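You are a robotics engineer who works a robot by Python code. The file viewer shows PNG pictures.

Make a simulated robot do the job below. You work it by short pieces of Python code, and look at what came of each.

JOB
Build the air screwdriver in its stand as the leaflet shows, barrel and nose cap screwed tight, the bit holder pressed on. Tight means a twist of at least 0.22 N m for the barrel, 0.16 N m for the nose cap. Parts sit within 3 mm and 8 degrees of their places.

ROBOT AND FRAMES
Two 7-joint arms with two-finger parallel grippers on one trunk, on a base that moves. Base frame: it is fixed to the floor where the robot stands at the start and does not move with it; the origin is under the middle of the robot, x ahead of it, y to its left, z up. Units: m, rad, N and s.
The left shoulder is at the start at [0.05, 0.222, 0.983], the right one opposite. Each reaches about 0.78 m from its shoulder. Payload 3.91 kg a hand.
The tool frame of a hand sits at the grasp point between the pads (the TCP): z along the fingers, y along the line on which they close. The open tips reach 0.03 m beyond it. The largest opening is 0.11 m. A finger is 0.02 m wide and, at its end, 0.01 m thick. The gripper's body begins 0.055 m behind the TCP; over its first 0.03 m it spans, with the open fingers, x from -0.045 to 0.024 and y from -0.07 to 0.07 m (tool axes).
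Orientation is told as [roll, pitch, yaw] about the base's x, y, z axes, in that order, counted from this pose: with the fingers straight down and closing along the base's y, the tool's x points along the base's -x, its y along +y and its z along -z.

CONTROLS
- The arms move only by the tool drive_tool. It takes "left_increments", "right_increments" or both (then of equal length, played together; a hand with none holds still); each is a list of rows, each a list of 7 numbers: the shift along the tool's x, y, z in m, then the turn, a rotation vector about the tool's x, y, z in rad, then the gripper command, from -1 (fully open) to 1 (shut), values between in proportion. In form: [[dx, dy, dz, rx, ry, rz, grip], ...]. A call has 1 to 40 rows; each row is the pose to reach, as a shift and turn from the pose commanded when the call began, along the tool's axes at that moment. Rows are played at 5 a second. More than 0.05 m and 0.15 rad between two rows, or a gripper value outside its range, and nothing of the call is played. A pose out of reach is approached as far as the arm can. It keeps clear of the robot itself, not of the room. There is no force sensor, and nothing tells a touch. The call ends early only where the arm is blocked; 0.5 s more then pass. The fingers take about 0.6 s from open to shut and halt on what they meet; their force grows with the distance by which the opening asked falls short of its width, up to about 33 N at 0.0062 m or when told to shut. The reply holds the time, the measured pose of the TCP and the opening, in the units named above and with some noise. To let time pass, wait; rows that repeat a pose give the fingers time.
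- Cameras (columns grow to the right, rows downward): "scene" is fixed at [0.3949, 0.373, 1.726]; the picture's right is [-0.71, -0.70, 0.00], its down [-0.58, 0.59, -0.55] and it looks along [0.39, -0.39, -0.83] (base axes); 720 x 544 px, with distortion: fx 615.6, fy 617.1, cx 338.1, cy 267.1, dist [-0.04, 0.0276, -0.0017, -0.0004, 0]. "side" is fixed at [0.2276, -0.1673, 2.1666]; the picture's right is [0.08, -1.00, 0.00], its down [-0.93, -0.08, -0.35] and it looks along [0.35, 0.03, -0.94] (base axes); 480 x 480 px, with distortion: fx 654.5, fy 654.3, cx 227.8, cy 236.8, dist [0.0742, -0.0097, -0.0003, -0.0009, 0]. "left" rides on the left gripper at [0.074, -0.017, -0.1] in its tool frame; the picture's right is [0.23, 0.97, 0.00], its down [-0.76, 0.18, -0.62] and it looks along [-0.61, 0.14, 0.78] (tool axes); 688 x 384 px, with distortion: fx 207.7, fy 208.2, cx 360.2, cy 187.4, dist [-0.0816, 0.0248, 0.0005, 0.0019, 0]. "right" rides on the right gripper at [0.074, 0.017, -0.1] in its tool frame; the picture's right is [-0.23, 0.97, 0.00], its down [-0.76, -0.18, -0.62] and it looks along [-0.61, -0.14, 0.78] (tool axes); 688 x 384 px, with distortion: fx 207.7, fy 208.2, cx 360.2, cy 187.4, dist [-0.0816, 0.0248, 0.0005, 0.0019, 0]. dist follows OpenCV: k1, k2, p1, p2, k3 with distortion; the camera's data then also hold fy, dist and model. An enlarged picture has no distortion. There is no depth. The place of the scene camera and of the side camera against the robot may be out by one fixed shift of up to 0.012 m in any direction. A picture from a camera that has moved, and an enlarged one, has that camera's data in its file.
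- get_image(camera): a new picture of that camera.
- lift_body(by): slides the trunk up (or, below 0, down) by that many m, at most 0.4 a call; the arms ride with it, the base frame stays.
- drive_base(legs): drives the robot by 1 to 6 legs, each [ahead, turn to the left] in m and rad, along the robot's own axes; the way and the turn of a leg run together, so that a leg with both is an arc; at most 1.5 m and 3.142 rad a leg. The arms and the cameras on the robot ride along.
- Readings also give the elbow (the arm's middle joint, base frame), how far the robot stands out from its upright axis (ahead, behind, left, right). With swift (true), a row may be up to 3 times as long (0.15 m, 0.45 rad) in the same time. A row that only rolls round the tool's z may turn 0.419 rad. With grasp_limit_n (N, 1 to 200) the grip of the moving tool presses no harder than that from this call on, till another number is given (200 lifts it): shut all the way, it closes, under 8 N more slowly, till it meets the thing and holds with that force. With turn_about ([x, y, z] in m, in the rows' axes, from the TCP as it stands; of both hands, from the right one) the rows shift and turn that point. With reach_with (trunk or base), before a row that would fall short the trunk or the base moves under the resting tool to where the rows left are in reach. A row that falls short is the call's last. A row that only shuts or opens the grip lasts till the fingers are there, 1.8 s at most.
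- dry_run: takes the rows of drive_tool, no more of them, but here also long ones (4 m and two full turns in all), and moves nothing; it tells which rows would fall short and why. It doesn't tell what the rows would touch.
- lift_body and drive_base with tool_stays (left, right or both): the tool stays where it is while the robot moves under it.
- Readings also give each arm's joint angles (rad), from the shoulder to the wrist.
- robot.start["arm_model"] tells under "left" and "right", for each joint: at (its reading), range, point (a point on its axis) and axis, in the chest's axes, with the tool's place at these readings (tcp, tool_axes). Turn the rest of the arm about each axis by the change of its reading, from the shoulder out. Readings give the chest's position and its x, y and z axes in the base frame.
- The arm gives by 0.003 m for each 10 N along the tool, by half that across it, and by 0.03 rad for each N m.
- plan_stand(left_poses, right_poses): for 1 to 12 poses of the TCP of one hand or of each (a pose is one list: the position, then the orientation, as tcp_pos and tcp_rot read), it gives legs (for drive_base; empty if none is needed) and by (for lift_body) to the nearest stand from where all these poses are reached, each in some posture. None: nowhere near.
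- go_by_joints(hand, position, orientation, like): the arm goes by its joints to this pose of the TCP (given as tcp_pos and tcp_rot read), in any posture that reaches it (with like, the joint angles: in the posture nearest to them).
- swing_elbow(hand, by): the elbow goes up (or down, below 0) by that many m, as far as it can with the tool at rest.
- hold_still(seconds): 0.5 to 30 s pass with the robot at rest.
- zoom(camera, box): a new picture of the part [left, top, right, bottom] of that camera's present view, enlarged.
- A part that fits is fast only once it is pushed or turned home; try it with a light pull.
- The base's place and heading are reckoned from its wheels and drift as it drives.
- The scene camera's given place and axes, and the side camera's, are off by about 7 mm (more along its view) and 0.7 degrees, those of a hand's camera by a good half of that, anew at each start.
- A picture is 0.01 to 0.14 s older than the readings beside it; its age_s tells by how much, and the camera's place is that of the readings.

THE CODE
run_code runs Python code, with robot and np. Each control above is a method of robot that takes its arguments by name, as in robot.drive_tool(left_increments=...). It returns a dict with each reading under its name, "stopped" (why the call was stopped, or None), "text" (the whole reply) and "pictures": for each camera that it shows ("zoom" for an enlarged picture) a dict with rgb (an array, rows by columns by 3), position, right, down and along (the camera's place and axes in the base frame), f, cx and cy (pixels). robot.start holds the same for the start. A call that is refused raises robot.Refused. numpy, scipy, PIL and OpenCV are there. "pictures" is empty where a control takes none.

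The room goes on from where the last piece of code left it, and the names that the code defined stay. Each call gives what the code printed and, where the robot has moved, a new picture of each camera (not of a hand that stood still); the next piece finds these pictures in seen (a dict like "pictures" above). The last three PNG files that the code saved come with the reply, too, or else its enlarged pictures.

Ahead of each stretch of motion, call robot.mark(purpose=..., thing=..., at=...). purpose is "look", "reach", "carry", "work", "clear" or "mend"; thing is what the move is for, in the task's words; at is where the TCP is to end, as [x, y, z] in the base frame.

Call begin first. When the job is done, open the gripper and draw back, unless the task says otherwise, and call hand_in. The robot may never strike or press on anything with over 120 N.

Request:
begin()

```text
The code runs in /workdir/runs/start0.
time: 0.0
left_tcp_pos: [0.3573, 0.1873, 1.0913]
left_tcp_rot: [-0.001, 0.001, 0.0]
left_grip_width: 0.11
left_joint angles: [2.34, 0.723, -1.569, 1.637, 2.225, -2.011, 1.068]
left_elbow: [0.2202, 0.4052, 1.1478]
right_tcp_pos: [0.4814, -0.1717, 1.0244]
right_tcp_rot: [-0.001, -0.001, -0.001]
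right_grip_width: 0.1098
right_joint angles: [1.96, 0.52, -1.396, 1.29, -1.325, 2.011, -2.286]
right_elbow: [0.2962, -0.3528, 1.0861]
trunk travel left (down, up): [-0.225, 0.257]
robot x, y, heading: [-0.0004, -0.0016, -0.003]
stands out: [0.529, 0.293, 0.466, 0.421]
chest position: [0.0004, -0.0006, 0.9819]
chest axes: [[1.0, 0.0, 0.0], [0.0, 1.0, 0.0], [0.0, 0.0, 1.0]]
at 0 s; pictures: scene, right, left, side
```

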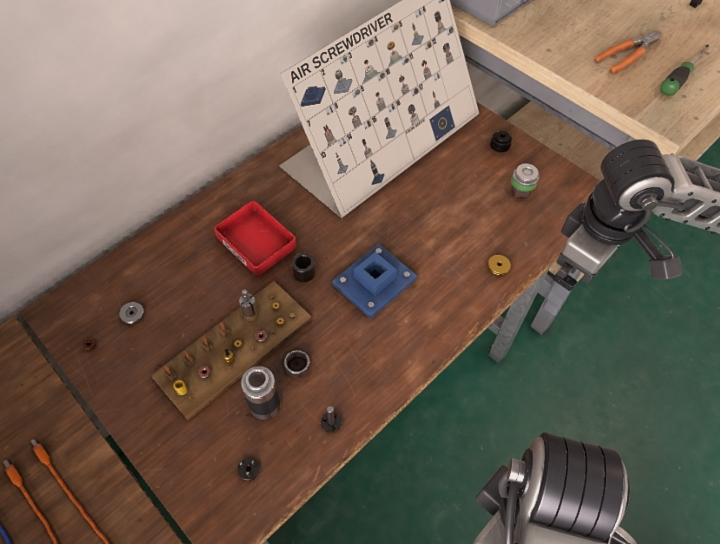

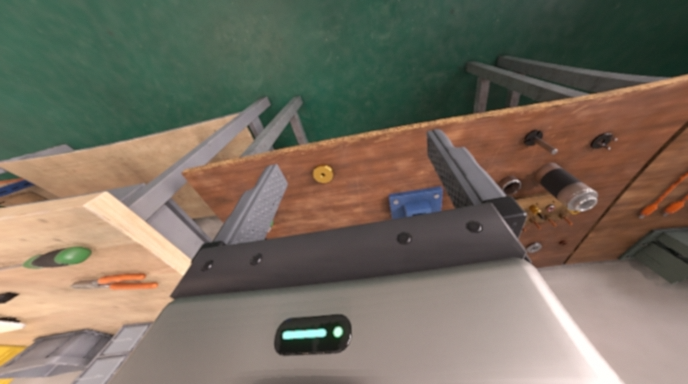

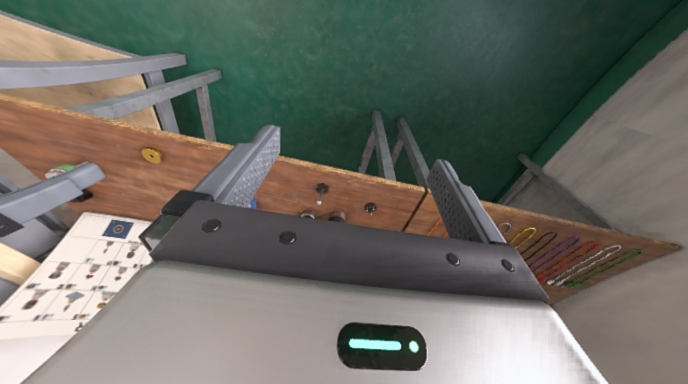

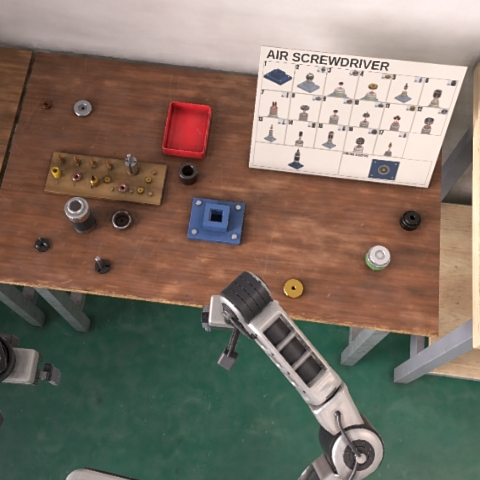

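```python
from PIL import Image
import cv2
print(robot.start.keys())
print(robot.start['arm_model'])
def Z(cam, box, name=None):
    r = robot.zoom(camera=cam, box=box)
    p = r['pictures']['zoom']
    if name: Image.fromarray(p['rgb']).save(name)
    return p
p=Z('side',[245,35,475,195],'a.png'); print(p['rgb'].shape, {k:v for k,v in p.items() if k!='rgb'})
p=Z('scene',[275,0,485,215],'b.png'); print(p['rgb'].shape)
```

```text
dict_keys(['stopped', 'text', 'time', 'left_tcp_pos', 'left_tcp_rot', 'left_grip_width', 'left_joint angles', 'left_elbow', 'right_tcp_pos', 'right_tcp_rot', 'right_grip_width', 'right_joint angles', 'right_elbow', 'trunk travel left (down, up)', 'robot x, y, heading', 'stands out', 'chest position', 'chest axes', 'pictures', 'arm_model'])
{'left': {'at': [2.34014, 0.72222, -1.56957, 1.63694, 2.22599, -2.0101, 1.06762], 'range': [[-1.15192, 2.96706], [-0.40143, 2.56563], [-2.56563, 2.56563], [0.03491, 2.51327], [-2.86234, 2.86234], [-2.00713, 2.00713], [-3.00197, 3.00197]], 'point': [[0.05, 0.1578, 0.0], [0.05, 0.2222, 0.0], [0.0981, 0.2813, 0.0466], [0.2199, 0.404, 0.1646], [0.2716, 0.3432, 0.2148], [0.3572, 0.188, 0.2981], [0.3572, 0.188, 0.2431]], 'axis': [[0.0, -1.0, 0.0], [-0.6957, 0.0, 0.7184], [-0.539, -0.6611, -0.522], [0.6963, -0.001, -0.7178], [-0.4373, 0.7924, -0.4253], [-0.8755, -0.4832, 0.0002], [0.0001, 0.0002, 1.0]], 'slides': [False, False, False, False, False, False, False], 'tcp': [0.3572, 0.188, 0.1081], 'tool_axes': [[-1.0, -0.001, 0.0001], [-0.001, 1.0, -0.0002], [-0.0001, -0.0002, -1.0]]}, 'right': {'at': [1.9607, 0.52063, -1.39591, 1.28997, -1.32505, 2.00992, -2.28673], 'range': [[-1.15192, 2.96706], [-0.40143, 2.56563], [-2.56563, 2.56563], [0.03491, 2.51327], [-2.86234, 2.86234], [-2.00713, 2.00713], [-3.00197, 3.00197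]], 'point': [[0.05, -0.1578, 0.0], [0.05, -0.2222, 0.0], [0.1216, -0.2666, 0.0294], [0.2965, -0.3532, 0.1051], [0.3646, -0.3045, 0.1486], [0.4809, -0.1708, 0.2318], [0.4809, -0.1708, 0.1768]], 'axis': [[0.0, -1.0, 0.0], [0.38, 0.0, -0.925], [0.8024, -0.4974, 0.3297], [-0.4543, -0.1509, 0.878], [0.5942, 0.683, 0.4248], [-0.7543, 0.6565, -0.0003], [0.0, -0.0005, -1.0]], 'slides': [False, False, False, False, False, False, False], 'tcp': [0.4809, -0.1709, 0.0418], 'tool_axes': [[-1.0, 0.0002, 0.0], [0.0002, 1.0, -0.0005], [0.0, -0.0005, -1.0]]}}
(480, 480, 3) {'position': array([ 0.2276, -0.1673,  2.1666]), 'right': array([ 0.0827, -0.9966,  0.    ]), 'down': array([-0.9319, -0.0774, -0.3544]), 'along': array([ 0.3532,  0.0293, -0.9351]), 'f': 1379.1, 'cx': -36.1, 'cy': 494.6, 'age_s': 0.051}
(546, 720, 3)
at 0 s; pictures: a.png, b.png
```

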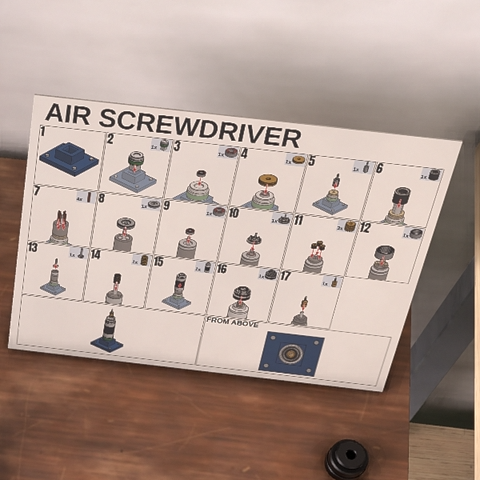

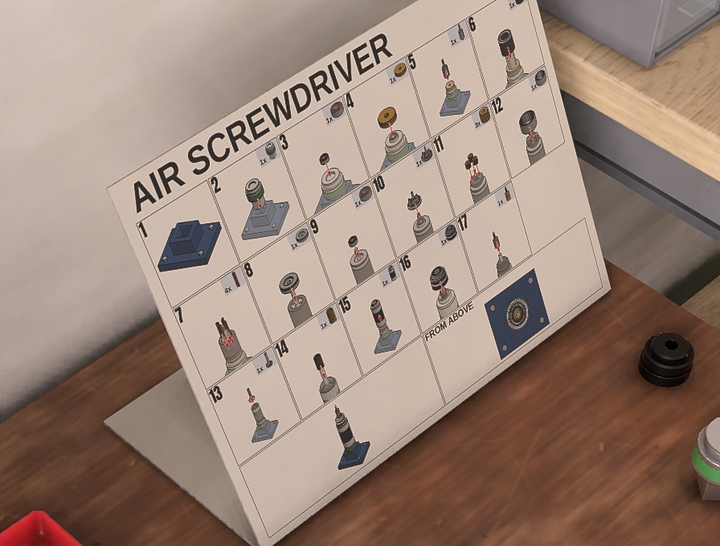

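```python
def up(a,k=2): return cv2.resize(a,None,fx=k,fy=k,interpolation=cv2.INTER_CUBIC)
def save(a,n): Image.fromarray(a).save(n)
def Zs(cam,cx,cy,w):
    h=w if cam=='side' else w*544/720
    return Z(cam,[cx-w/2,cy-h/2,cx+w/2,cy+h/2])
save(up(Zs('side',297,92,80)['rgb']),'a.png')
save(up(Zs('side',360,95,80)['rgb']),'b.png')
save(up(Zs('side',422,104,80)['rgb']),'c.png')
```

```text
at 0 s; pictures: a.png, b.png, c.png
```

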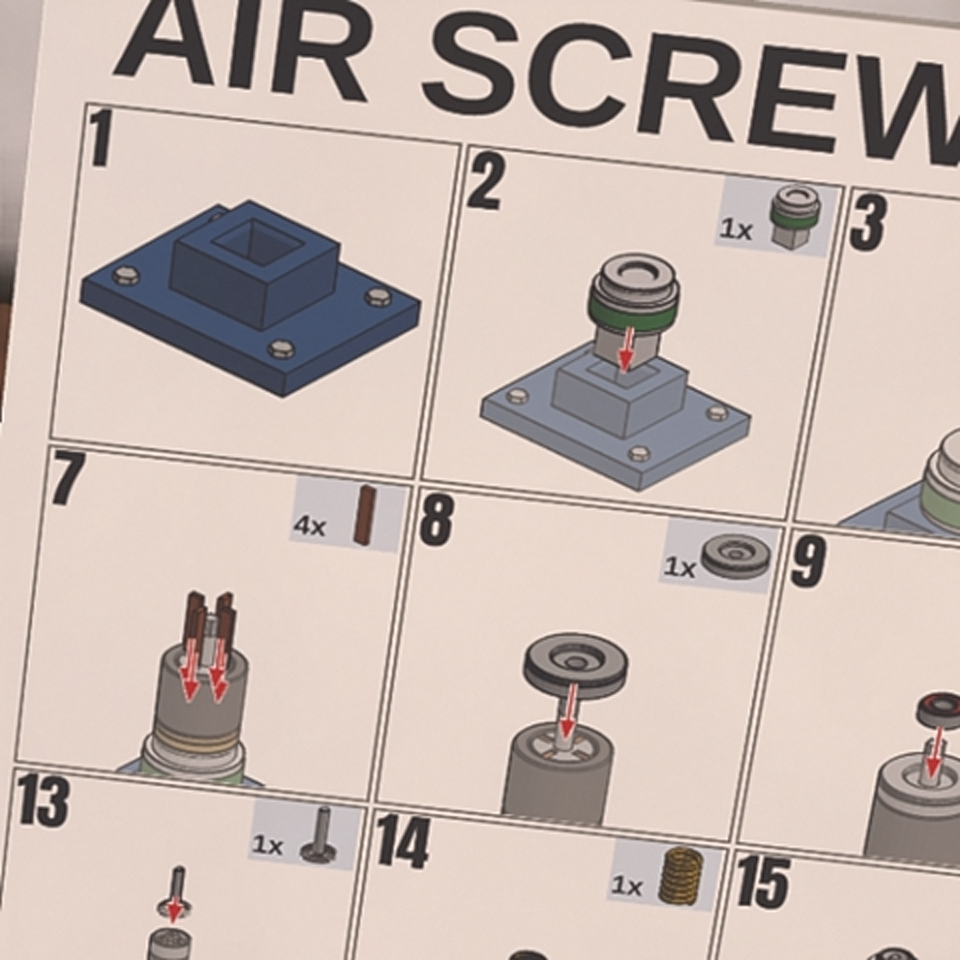

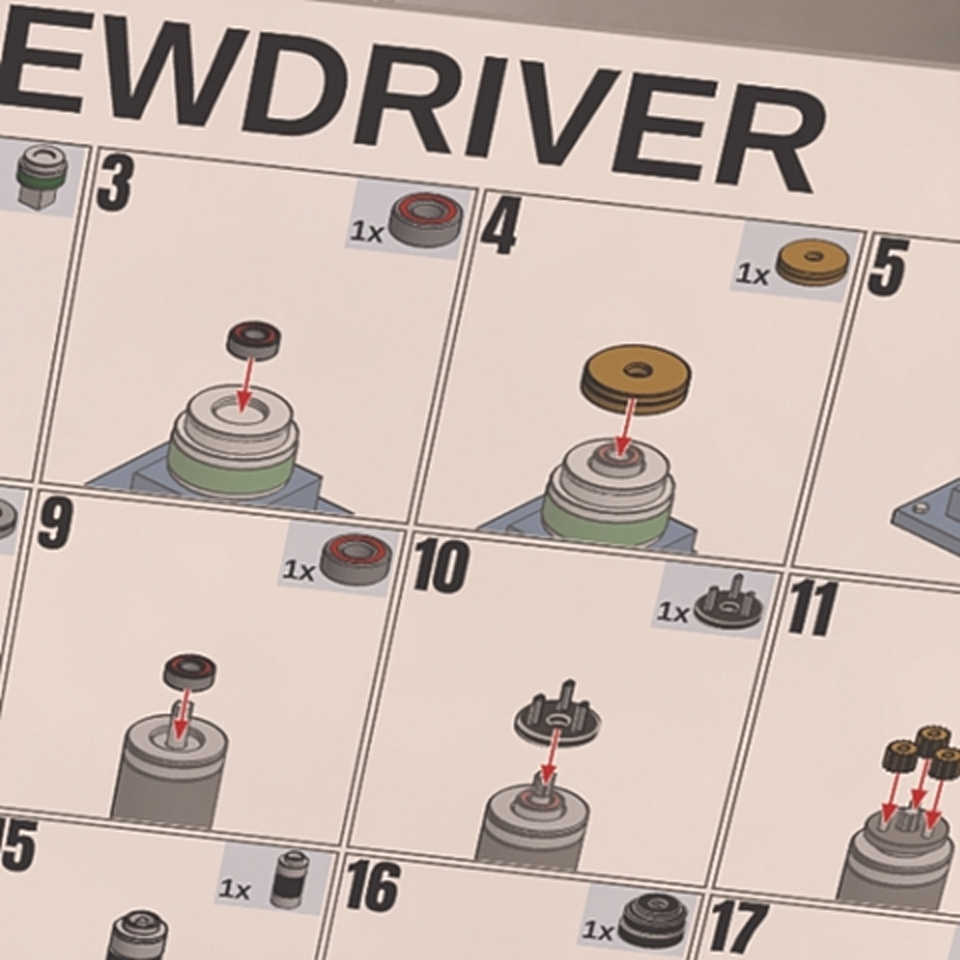

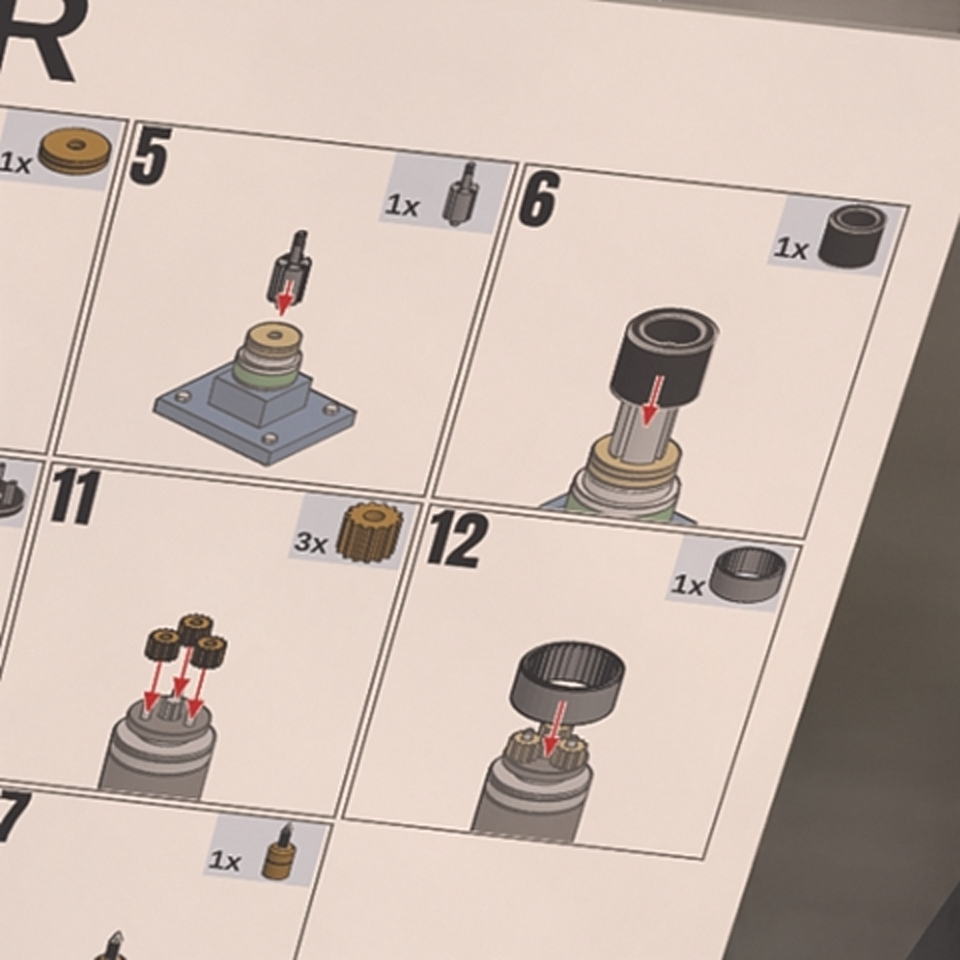

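```python
save(up(Zs('side',292,140,80)['rgb']),'a.png')
save(up(Zs('side',365,150,80)['rgb']),'b.png')
save(up(Zs('scene',385,140,120)['rgb']),'c.png')
```

```text
at 0 s; pictures: a.png, b.png, c.png
```

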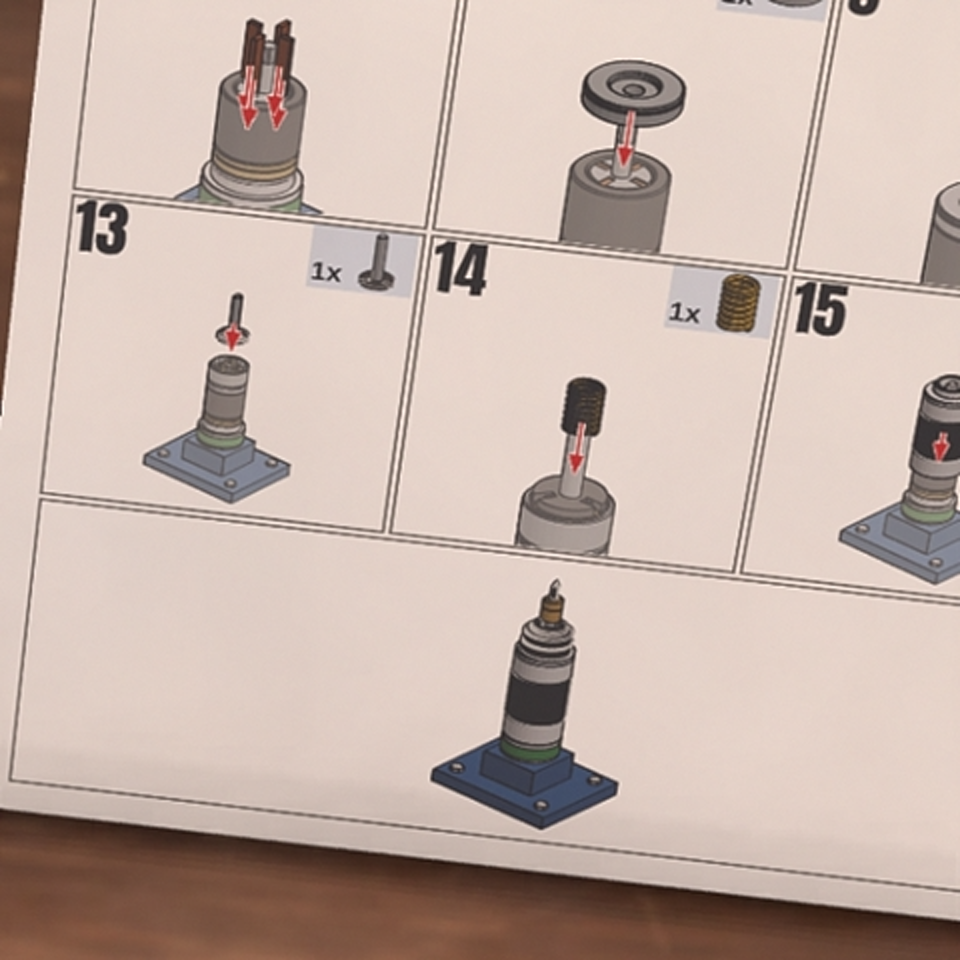

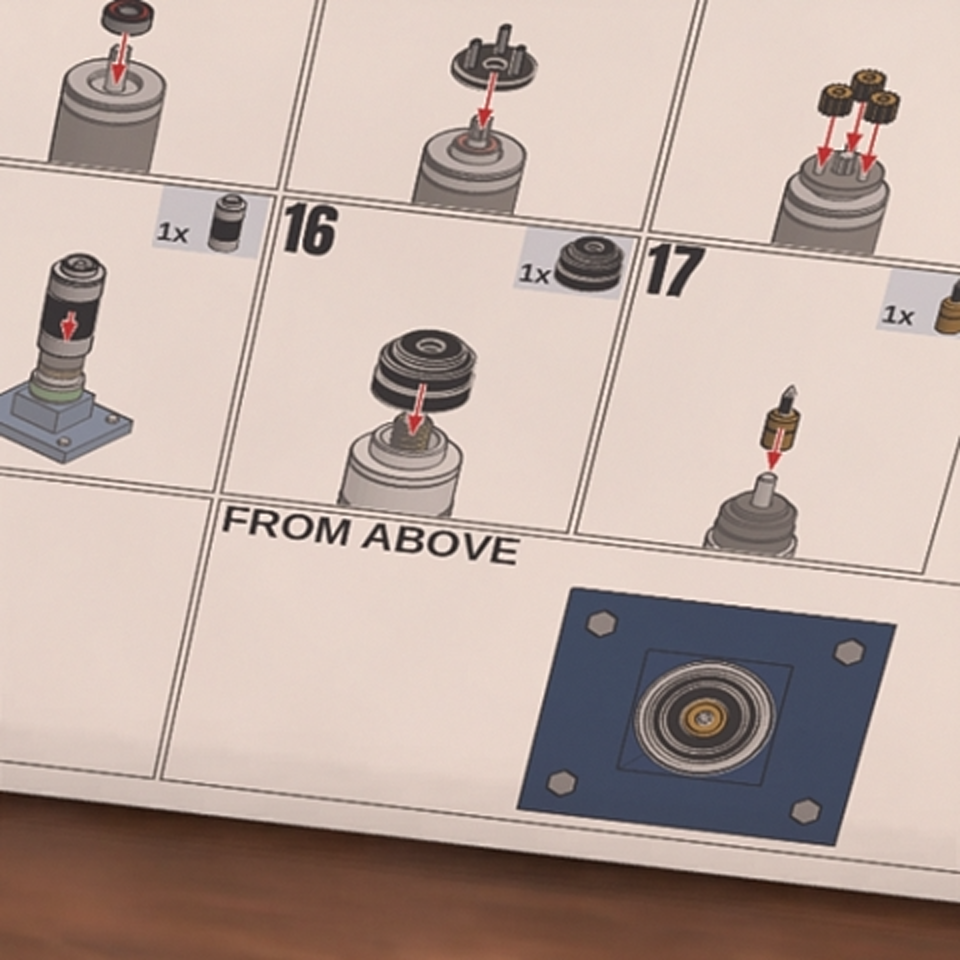

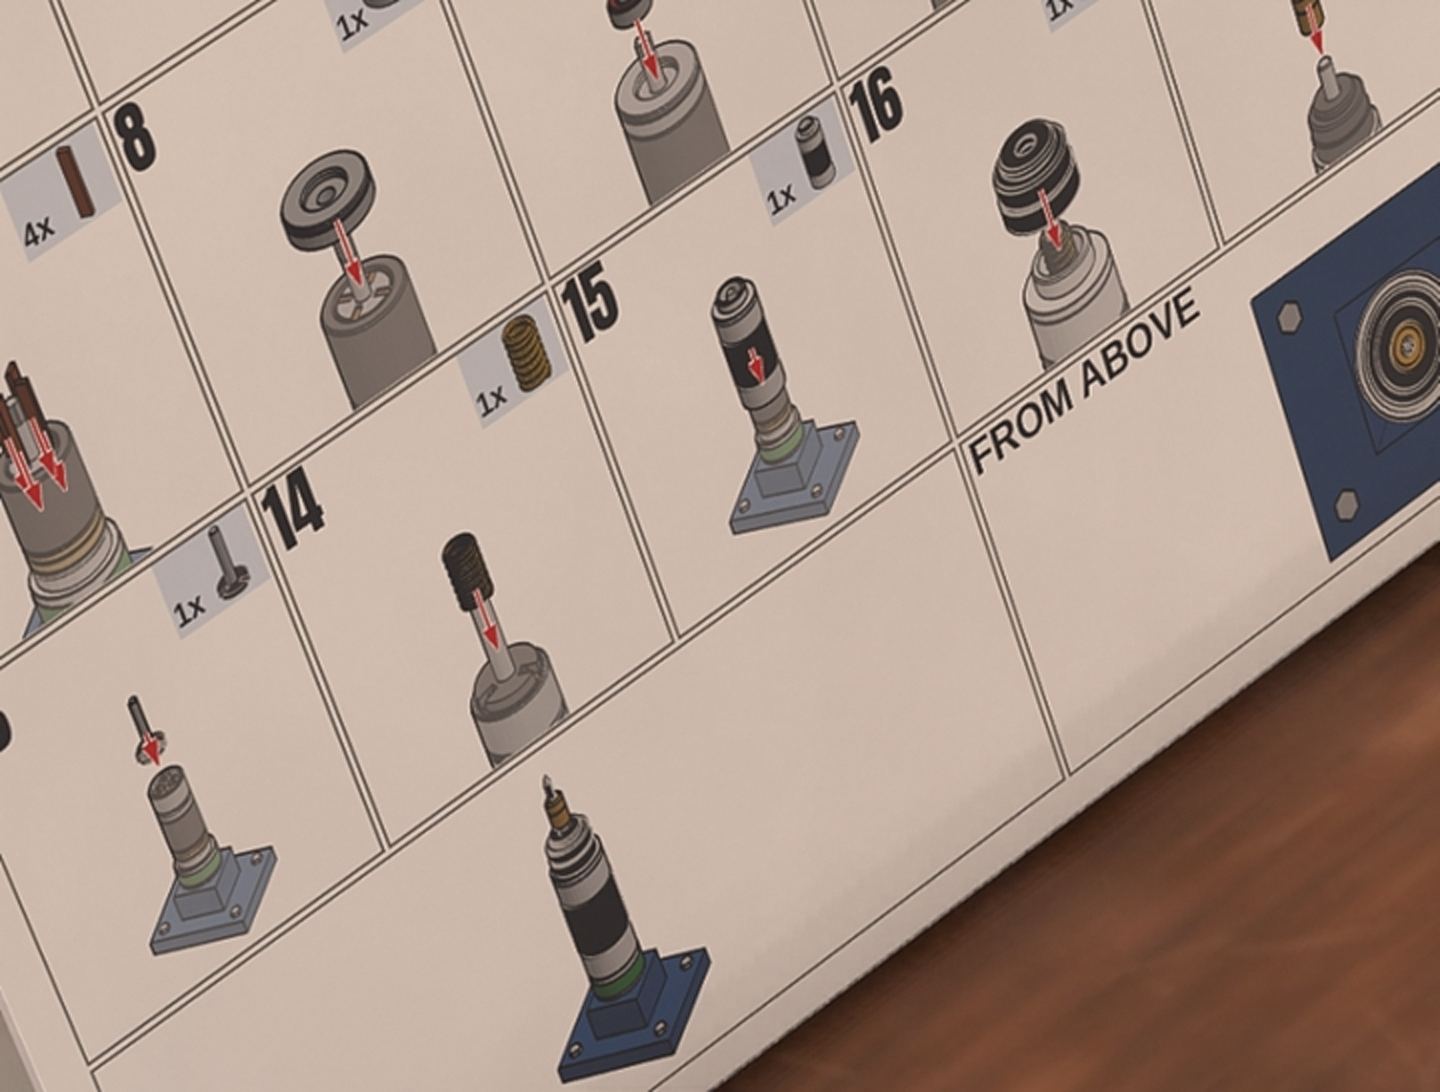

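```python
save(up(Zs('side',80,185,80)['rgb']),'a.png')
save(up(Zs('side',135,185,80)['rgb']),'b.png')
save(up(Zs('scene',240,345,180)['rgb']),'c.png')
```

```text
at 0 s; pictures: a.png, b.png, c.png
```

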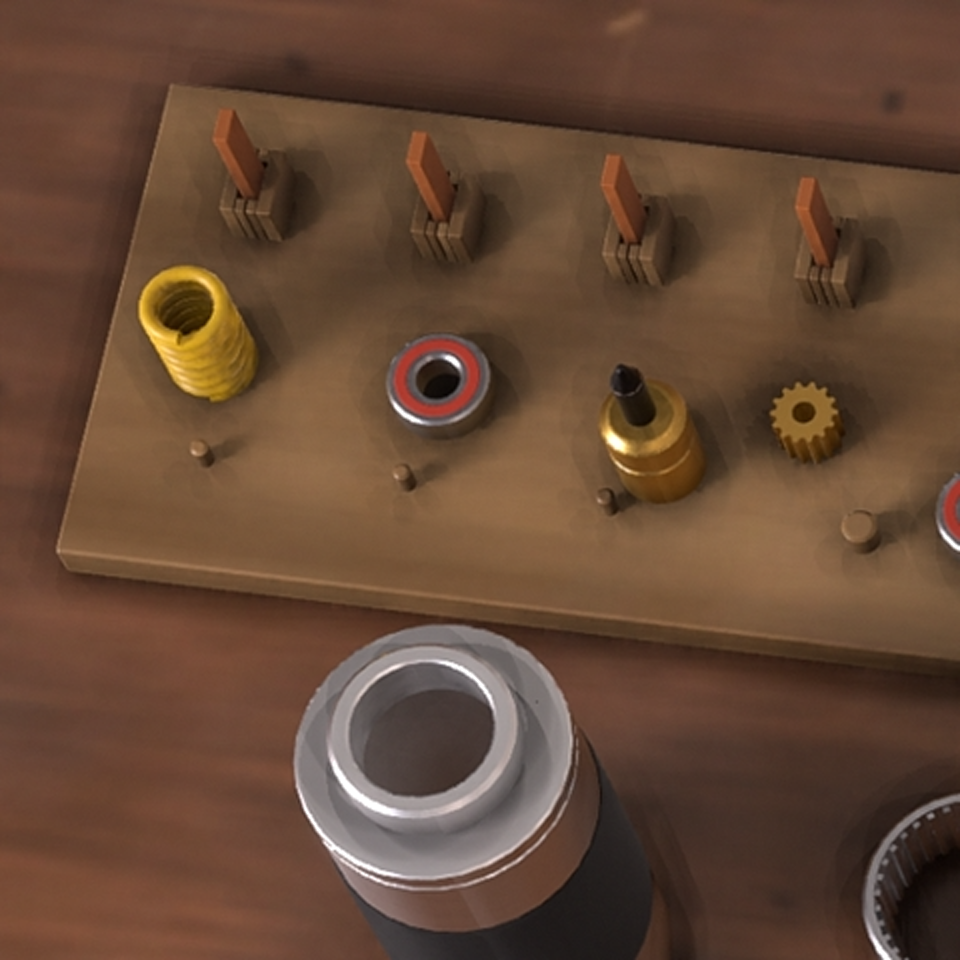

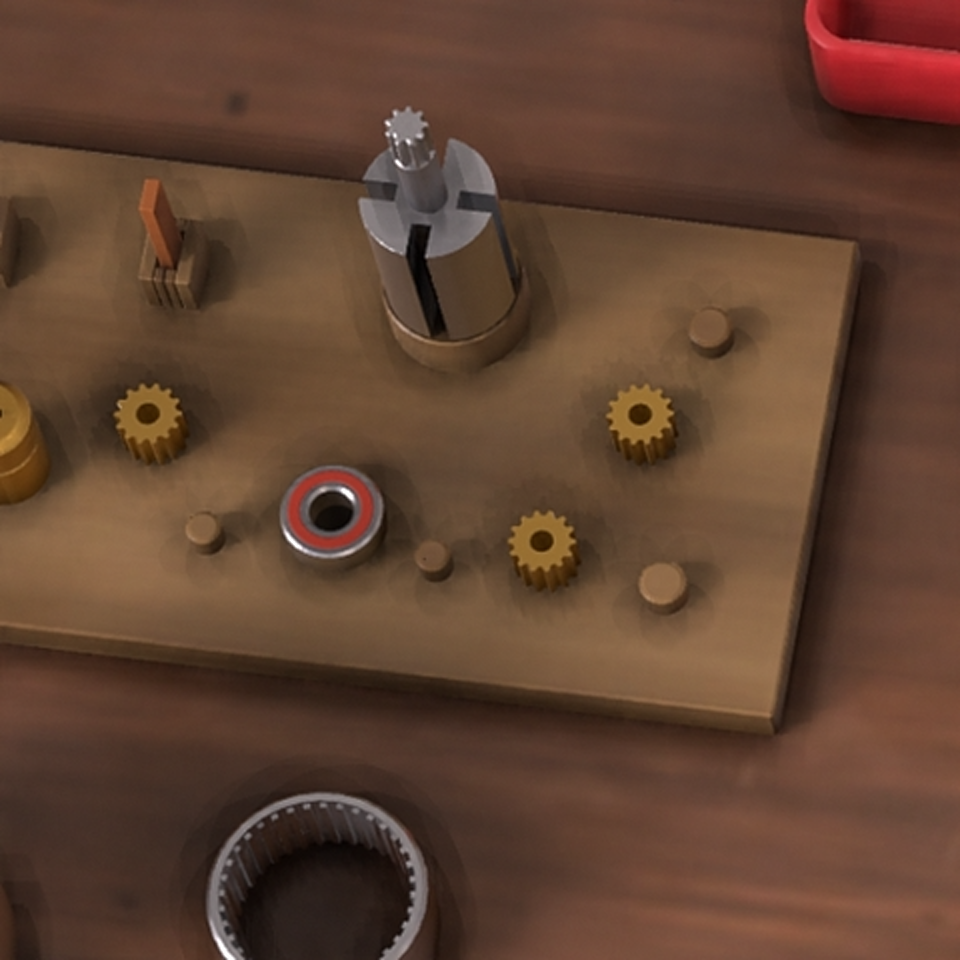

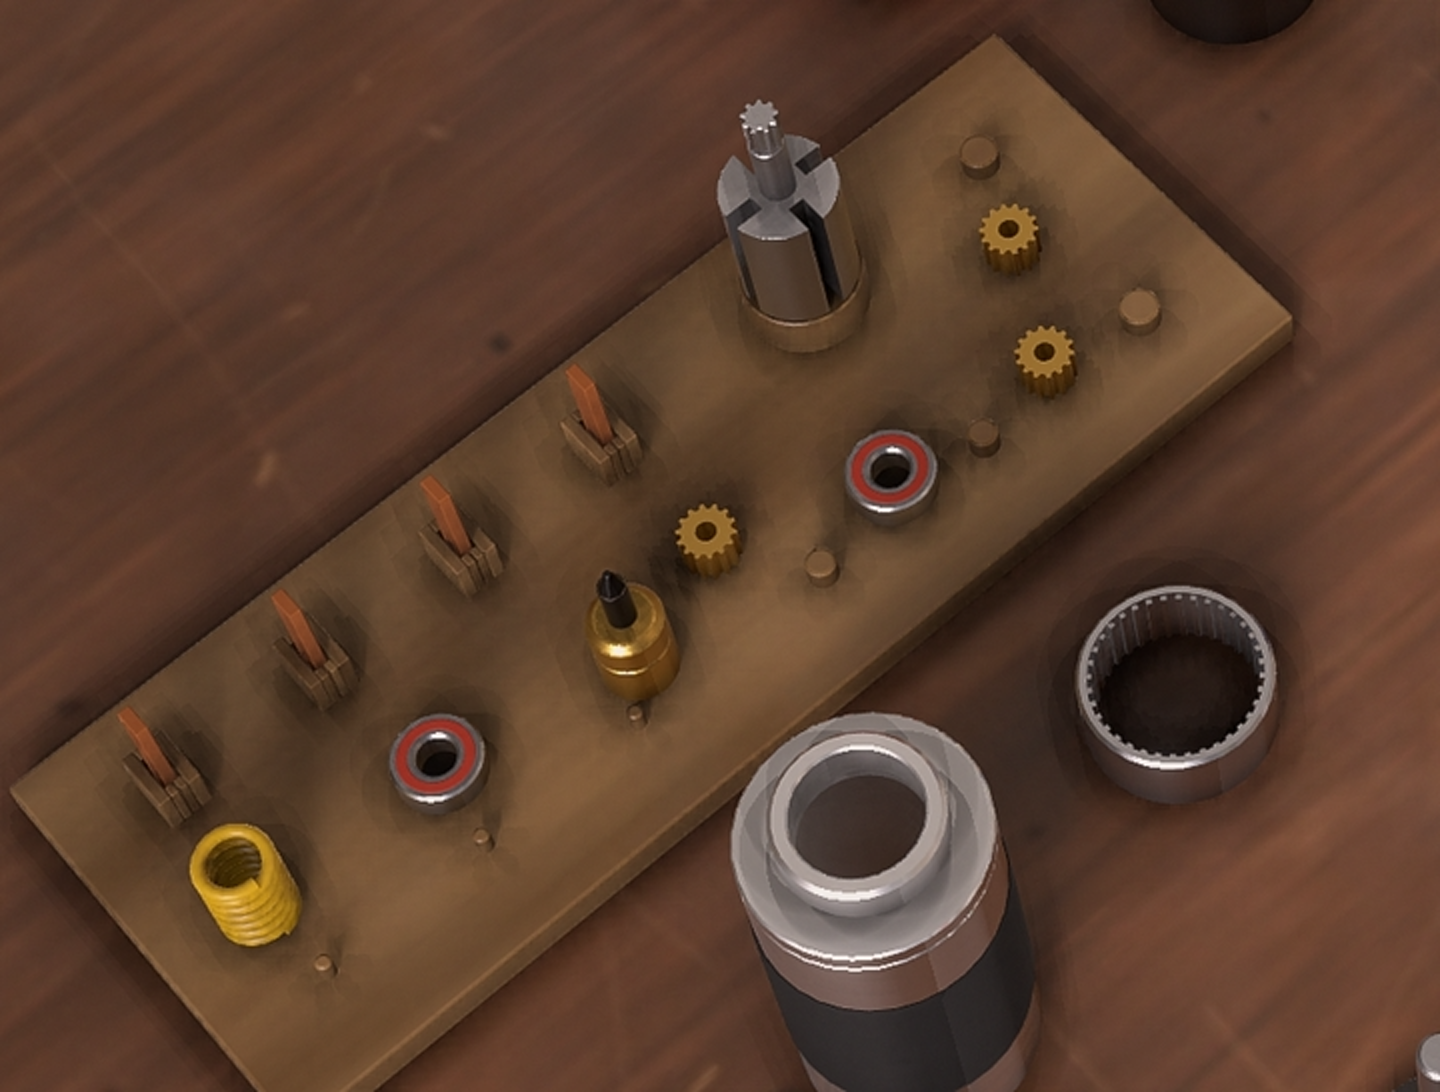

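```python
def tile(ims,nc):
    h,w=ims[0].shape[:2]
    while len(ims)%nc: ims.append(np.zeros_like(ims[0]))
    return np.vstack([np.hstack(ims[i:i+nc]) for i in range(0,len(ims),nc)])
L=[('stand',216,220),('rear',378,258),('cap',410,220),('brass',293,288),('cyl',188,174),('front',82,108),('thing',47,105),('carrier',41,244),('spindle',101,264)]
save(tile([Zs('side',x,y,60 if n=='stand' else 40)['rgb'] for n,x,y in L],3),'a.png')
L=[('stand',374,282),('rear',524,180),('cap',501,141),('brass',499,265),('cyl',304,267),('front',131,313),('thing',89,344),('carrier',248,468),('spindle',331,419)]
save(tile([cv2.resize(Zs('scene',x,y,110 if n=='stand' else 60)['rgb'],(540,408),interpolation=cv2.INTER_AREA) for n,x,y in L],3),'b.png')
```

```text
at 0 s; pictures: a.png, b.png
```

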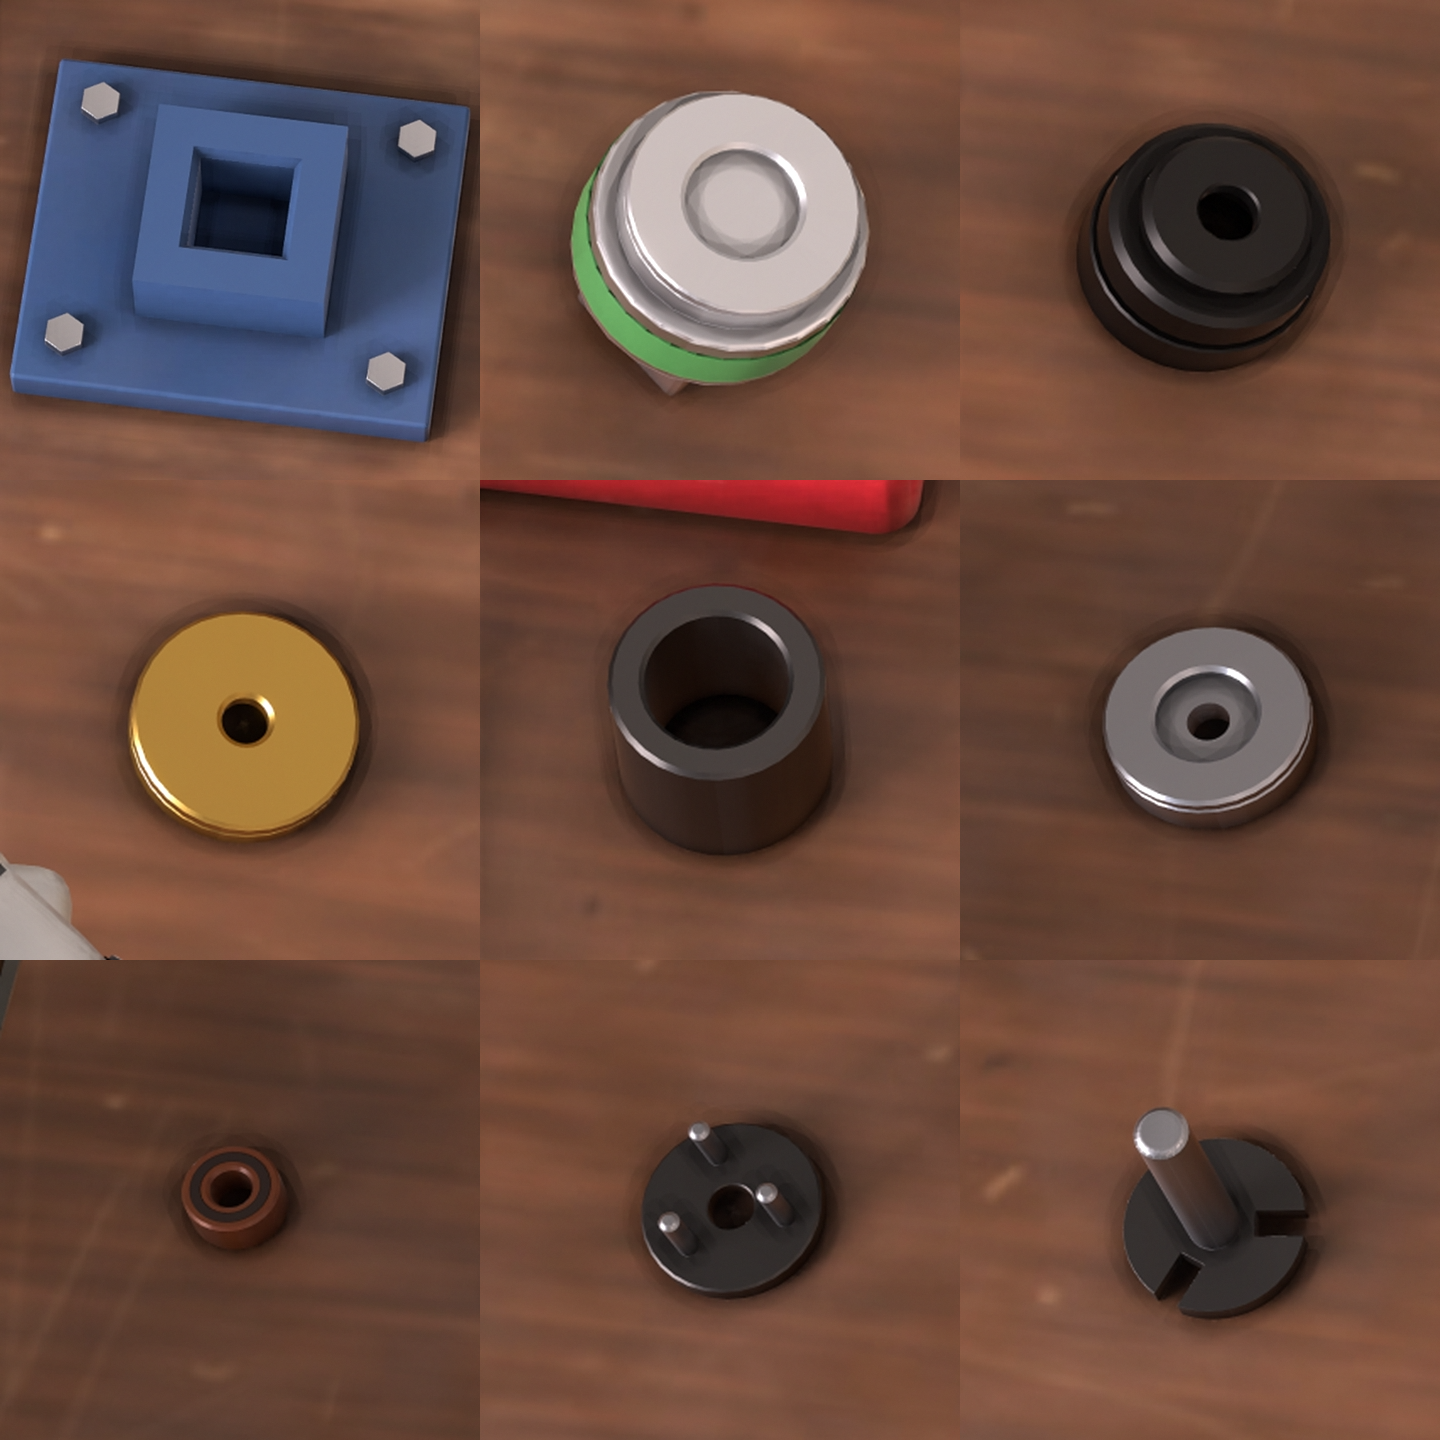

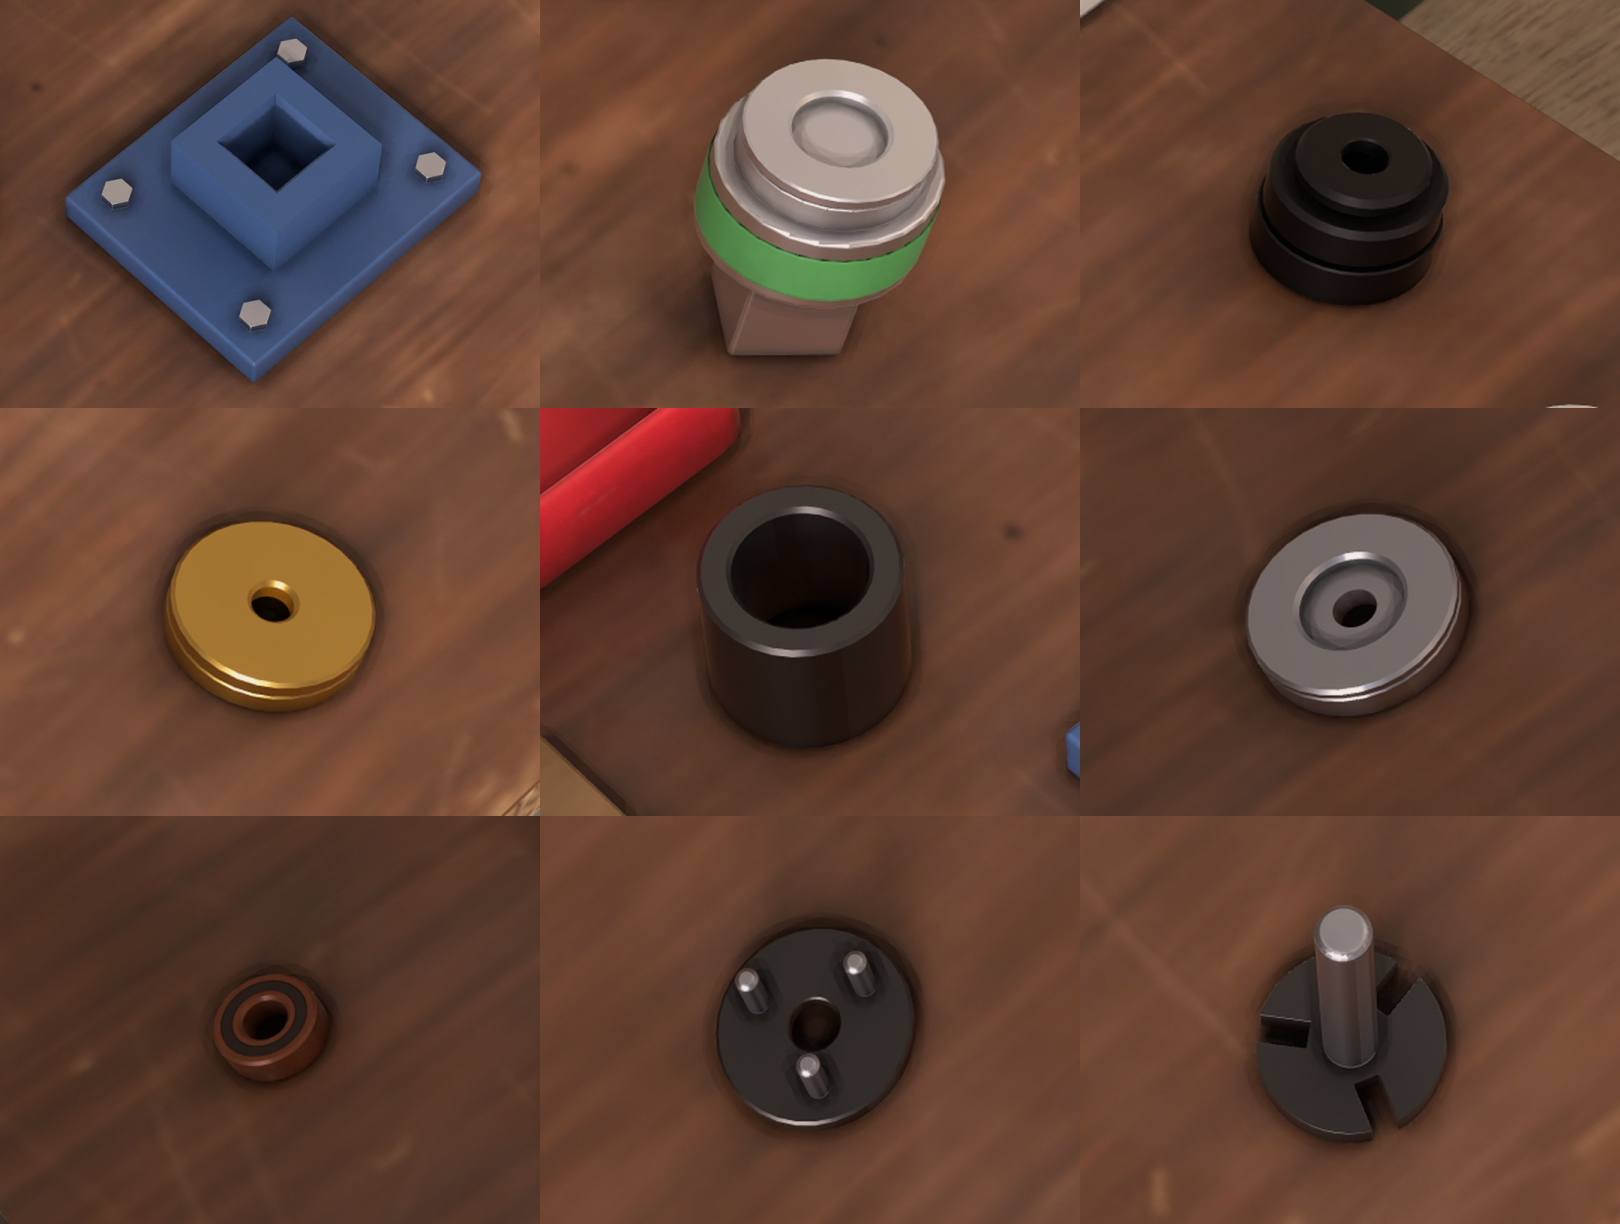

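```python
import time, os, pickle
print(os.getcwd())
for k,p in robot.start['pictures'].items(): print(k,{a:b for a,b in p.items() if a!='rgb'})
p=Zs('scene',255,240,110); save(p['rgb'],'a.png'); print({a:b for a,b in p.items() if a!='rgb'})
def ray(p,u,v):
    if p.get('dist') is not None and np.any(np.array(p['dist'])!=0):
        K=np.array([[p['f'],0,p['cx']],[0,p.get('fy',p['f']),p['cy']],[0,0,1]])
        x,y=cv2.undistortPoints(np.array([[[u,v]]],float),K,np.array(p['dist'],float))[0,0]
    else:
        x,y=(u-p['cx'])/p['f'],(v-p['cy'])/p.get('fy',p['f'])
    d=x*np.array(p['right'])+y*np.array(p['down'])+np.array(p['along'])
    return np.array(p['position']),d/np.linalg.norm(d)
def tri(rs):
    A=np.zeros((3,3));b=np.zeros(3)
    for o,d in rs:
        M=np.eye(3)-np.outer(d,d);A+=M;b+=M@o
    X=np.linalg.solve(A,b)
    return X,[np.linalg.norm(np.cross(X-o,d)) for o,d in rs]
S=robot.start['pictures']
for n,a,b in [('stand',(216,215),(374,270)),('rear',(380,256),(527,172)),('cap',(412,218),(503,135)),('brass',(293,288),(499,264)),('cyl',(188,171),(303,262)),('front',(83,107),(131,312)),('carrier',(42,244),(249,469)),('spindle',(102,266),(331,421)),('barrel',(75,207),(258,379)),('ring',(121,218),(297,360)),('spring',(55,171),(179,386)),('rotor',(129,155),(245,292))]:
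    X,e=tri([ray(S['side'],*a),ray(S['scene'],*b)]);print(n,X.round(4),np.round(e,4))
```

```text
/workdir/runs/start0
scene {'position': array([0.3949, 0.373 , 1.726 ]), 'right': array([-0.7131, -0.7011,  0.    ]), 'down': array([-0.5845,  0.5945, -0.5521]), 'along': array([ 0.3871, -0.3937, -0.8338]), 'f': 615.6, 'cx': 338.1, 'cy': 267.1, 'fy': 617.1, 'dist': array([-0.04  ,  0.0276, -0.0017, -0.0004,  0.    ]), 'model': 'radial', 'age_s': 0.04}
right {'position': array([ 0.4073, -0.1526,  1.1258]), 'right': array([ 0.2285,  0.9735, -0.0015]), 'down': array([ 0.7611, -0.1777,  0.6239]), 'along': array([ 0.6071, -0.1437, -0.7816]), 'f': 207.7, 'cx': 360.2, 'cy': 187.4, 'fy': 208.2, 'dist': array([-0.0816,  0.0248,  0.0005,  0.0019,  0.    ]), 'model': 'radial', 'age_s': 0.037}
left {'position': array([0.2848, 0.1713, 1.1908]), 'right': array([-2.288e-01,  9.735e-01,  5.000e-04]), 'down': array([0.7616, 0.1787, 0.6229]), 'along': array([ 0.6063,  0.1429, -0.7823]), 'f': 207.7, 'cx': 360.2, 'cy': 187.4, 'fy': 208.2, 'dist': array([-0.0816,  0.0248,  0.0005,  0.0019,  0.    ]), 'model': 'radial', 'age_s': 0.03}
side {'position': array([ 0.2276, -0.1673,  2.1666]), 'right': array([ 0.0827, -0.9966,  0.    ]), 'down': array([-0.9319, -0.0774, -0.3544]), 'along': array([ 0.3532,  0.0293, -0.9351]), 'f': 654.5, 'cx': 227.8, 'cy': 236.8, 'fy': 654.3, 'dist': array([ 0.0742, -0.0097, -0.0003, -0.0009,  0.    ]), 'model': 'radial', 'age_s': 0.051}
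{'position': array([0.3949, 0.373 , 1.726 ]), 'right': array([-0.7131, -0.7011,  0.    ]), 'down': array([-0.5845,  0.5945, -0.5521]), 'along': array([ 0.3871, -0.3937, -0.8338]), 'f': 4017.7, 'cx': 903.0, 'cy': 449.4, 'age_s': 0.04}
stand [ 0.7746 -0.0949  0.8233] [0.0091 0.0091]
rear [ 0.7026 -0.4509  0.8491] [0.0055 0.0055]
cap [ 0.807  -0.5267  0.8218] [0.006 0.006]
brass [ 0.6284 -0.2741  0.8027] [0.0077 0.0077]
cyl [ 0.8801 -0.0217  0.8164] [0.0095 0.0095]
front [1.044  0.2512 0.7793] [0.013 0.013]
carrier [0.6803 0.2838 0.7985] [0.0124 0.0124]
spindle [0.643  0.1452 0.7981] [0.0101 0.0101]
barrel [0.7392 0.1986 0.8914] [0.0096 0.0096]
ring [0.7516 0.1156 0.8136] [0.0111 0.0111]
spring [0.8529 0.2792 0.8141] [0.0118 0.0118]
rotor [0.8824 0.1069 0.8644] [0.0115 0.0115]
at 0 s; pictures: a.png
```

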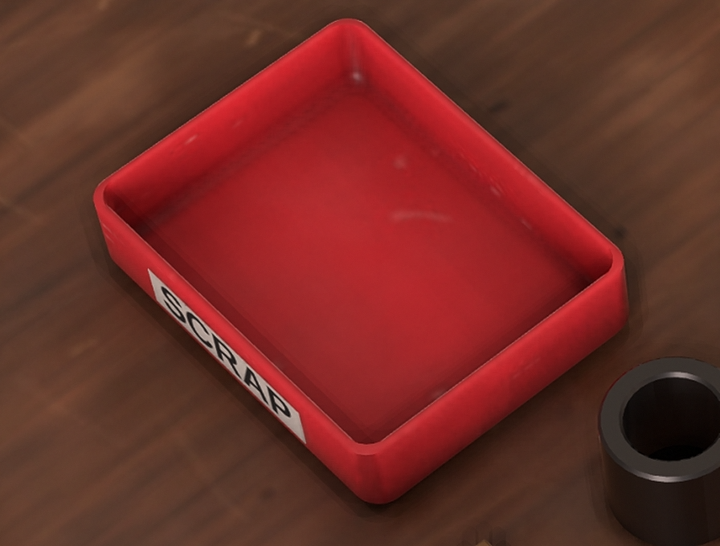

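```python
np.set_printoptions(precision=4,suppress=True,linewidth=160)
r=robot.get_image(camera='right'); print(r.keys()); print(r['text'])
for i in range(5):
    r=robot.get_image(camera='right'); p=r['pictures']['right']; print(p['position'],p['along'],p['right'],r.get('right_tcp_pos'))
z=0.83
Lp=[[1.04,0.25,z,0,0,0],[0.68,0.28,z,0,0,0],[0.88,0.27,z,0,0,0],[0.775,-0.095,0.87,0,0,0],[0.775,-0.095,1.05,0,0,0]]
Rp=[[0.70,-0.45,z,0,0,0],[0.81,-0.53,z,0,0,0],[0.63,-0.27,z,0,0,0],[0.775,-0.095,0.87,0,0,0],[0.775,-0.095,1.05,0,0,0]]
for a,b in [(Lp,Rp),(Lp[1:],Rp)]:
    try:
        r=robot.plan_stand(left_poses=a,right_poses=b); print(r['text'])
    except Exception as e: print(e)
r=robot.dry_run(right_increments=[[-0.3,0.08,0.15,0,0,0,-1]]);print(r['text'])
import inspect
print([m for m in dir(robot) if not m.startswith('_')])
```

```text
dict_keys(['stopped', 'text', 'taken', 'pictures'])
taken
[ 0.4073 -0.1526  1.1258] [ 0.6071 -0.1437 -0.7816] [ 0.2285  0.9735 -0.0015] None
[ 0.4073 -0.1526  1.1258] [ 0.6071 -0.1437 -0.7816] [ 0.2285  0.9735 -0.0015] None
[ 0.4073 -0.1526  1.1258] [ 0.6071 -0.1437 -0.7816] [ 0.2285  0.9735 -0.0015] None
[ 0.4073 -0.1526  1.1258] [ 0.6071 -0.1437 -0.7816] [ 0.2285  0.9735 -0.0015] None
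[ 0.4073 -0.1526  1.1258] [ 0.6071 -0.1437 -0.7816] [ 0.2285  0.9735 -0.0015] None
legs: None
by: None
legs: [[0.0, -0.38], [0.4039, 0.0], [0.0, 0.38]]
by: 0.1
right hand would fall short: row 1 (row 1: the arm is stretched; short by 0.202 m and 0.0 rad; no clear posture reaches the last pose from here; it does with the base 0.3 m ahead and 0.0 to the left; with reach_with the robot looks for a place from which the rows are in reach)
['Refused', 'start']
at 0 s; pictures: scene, side
```

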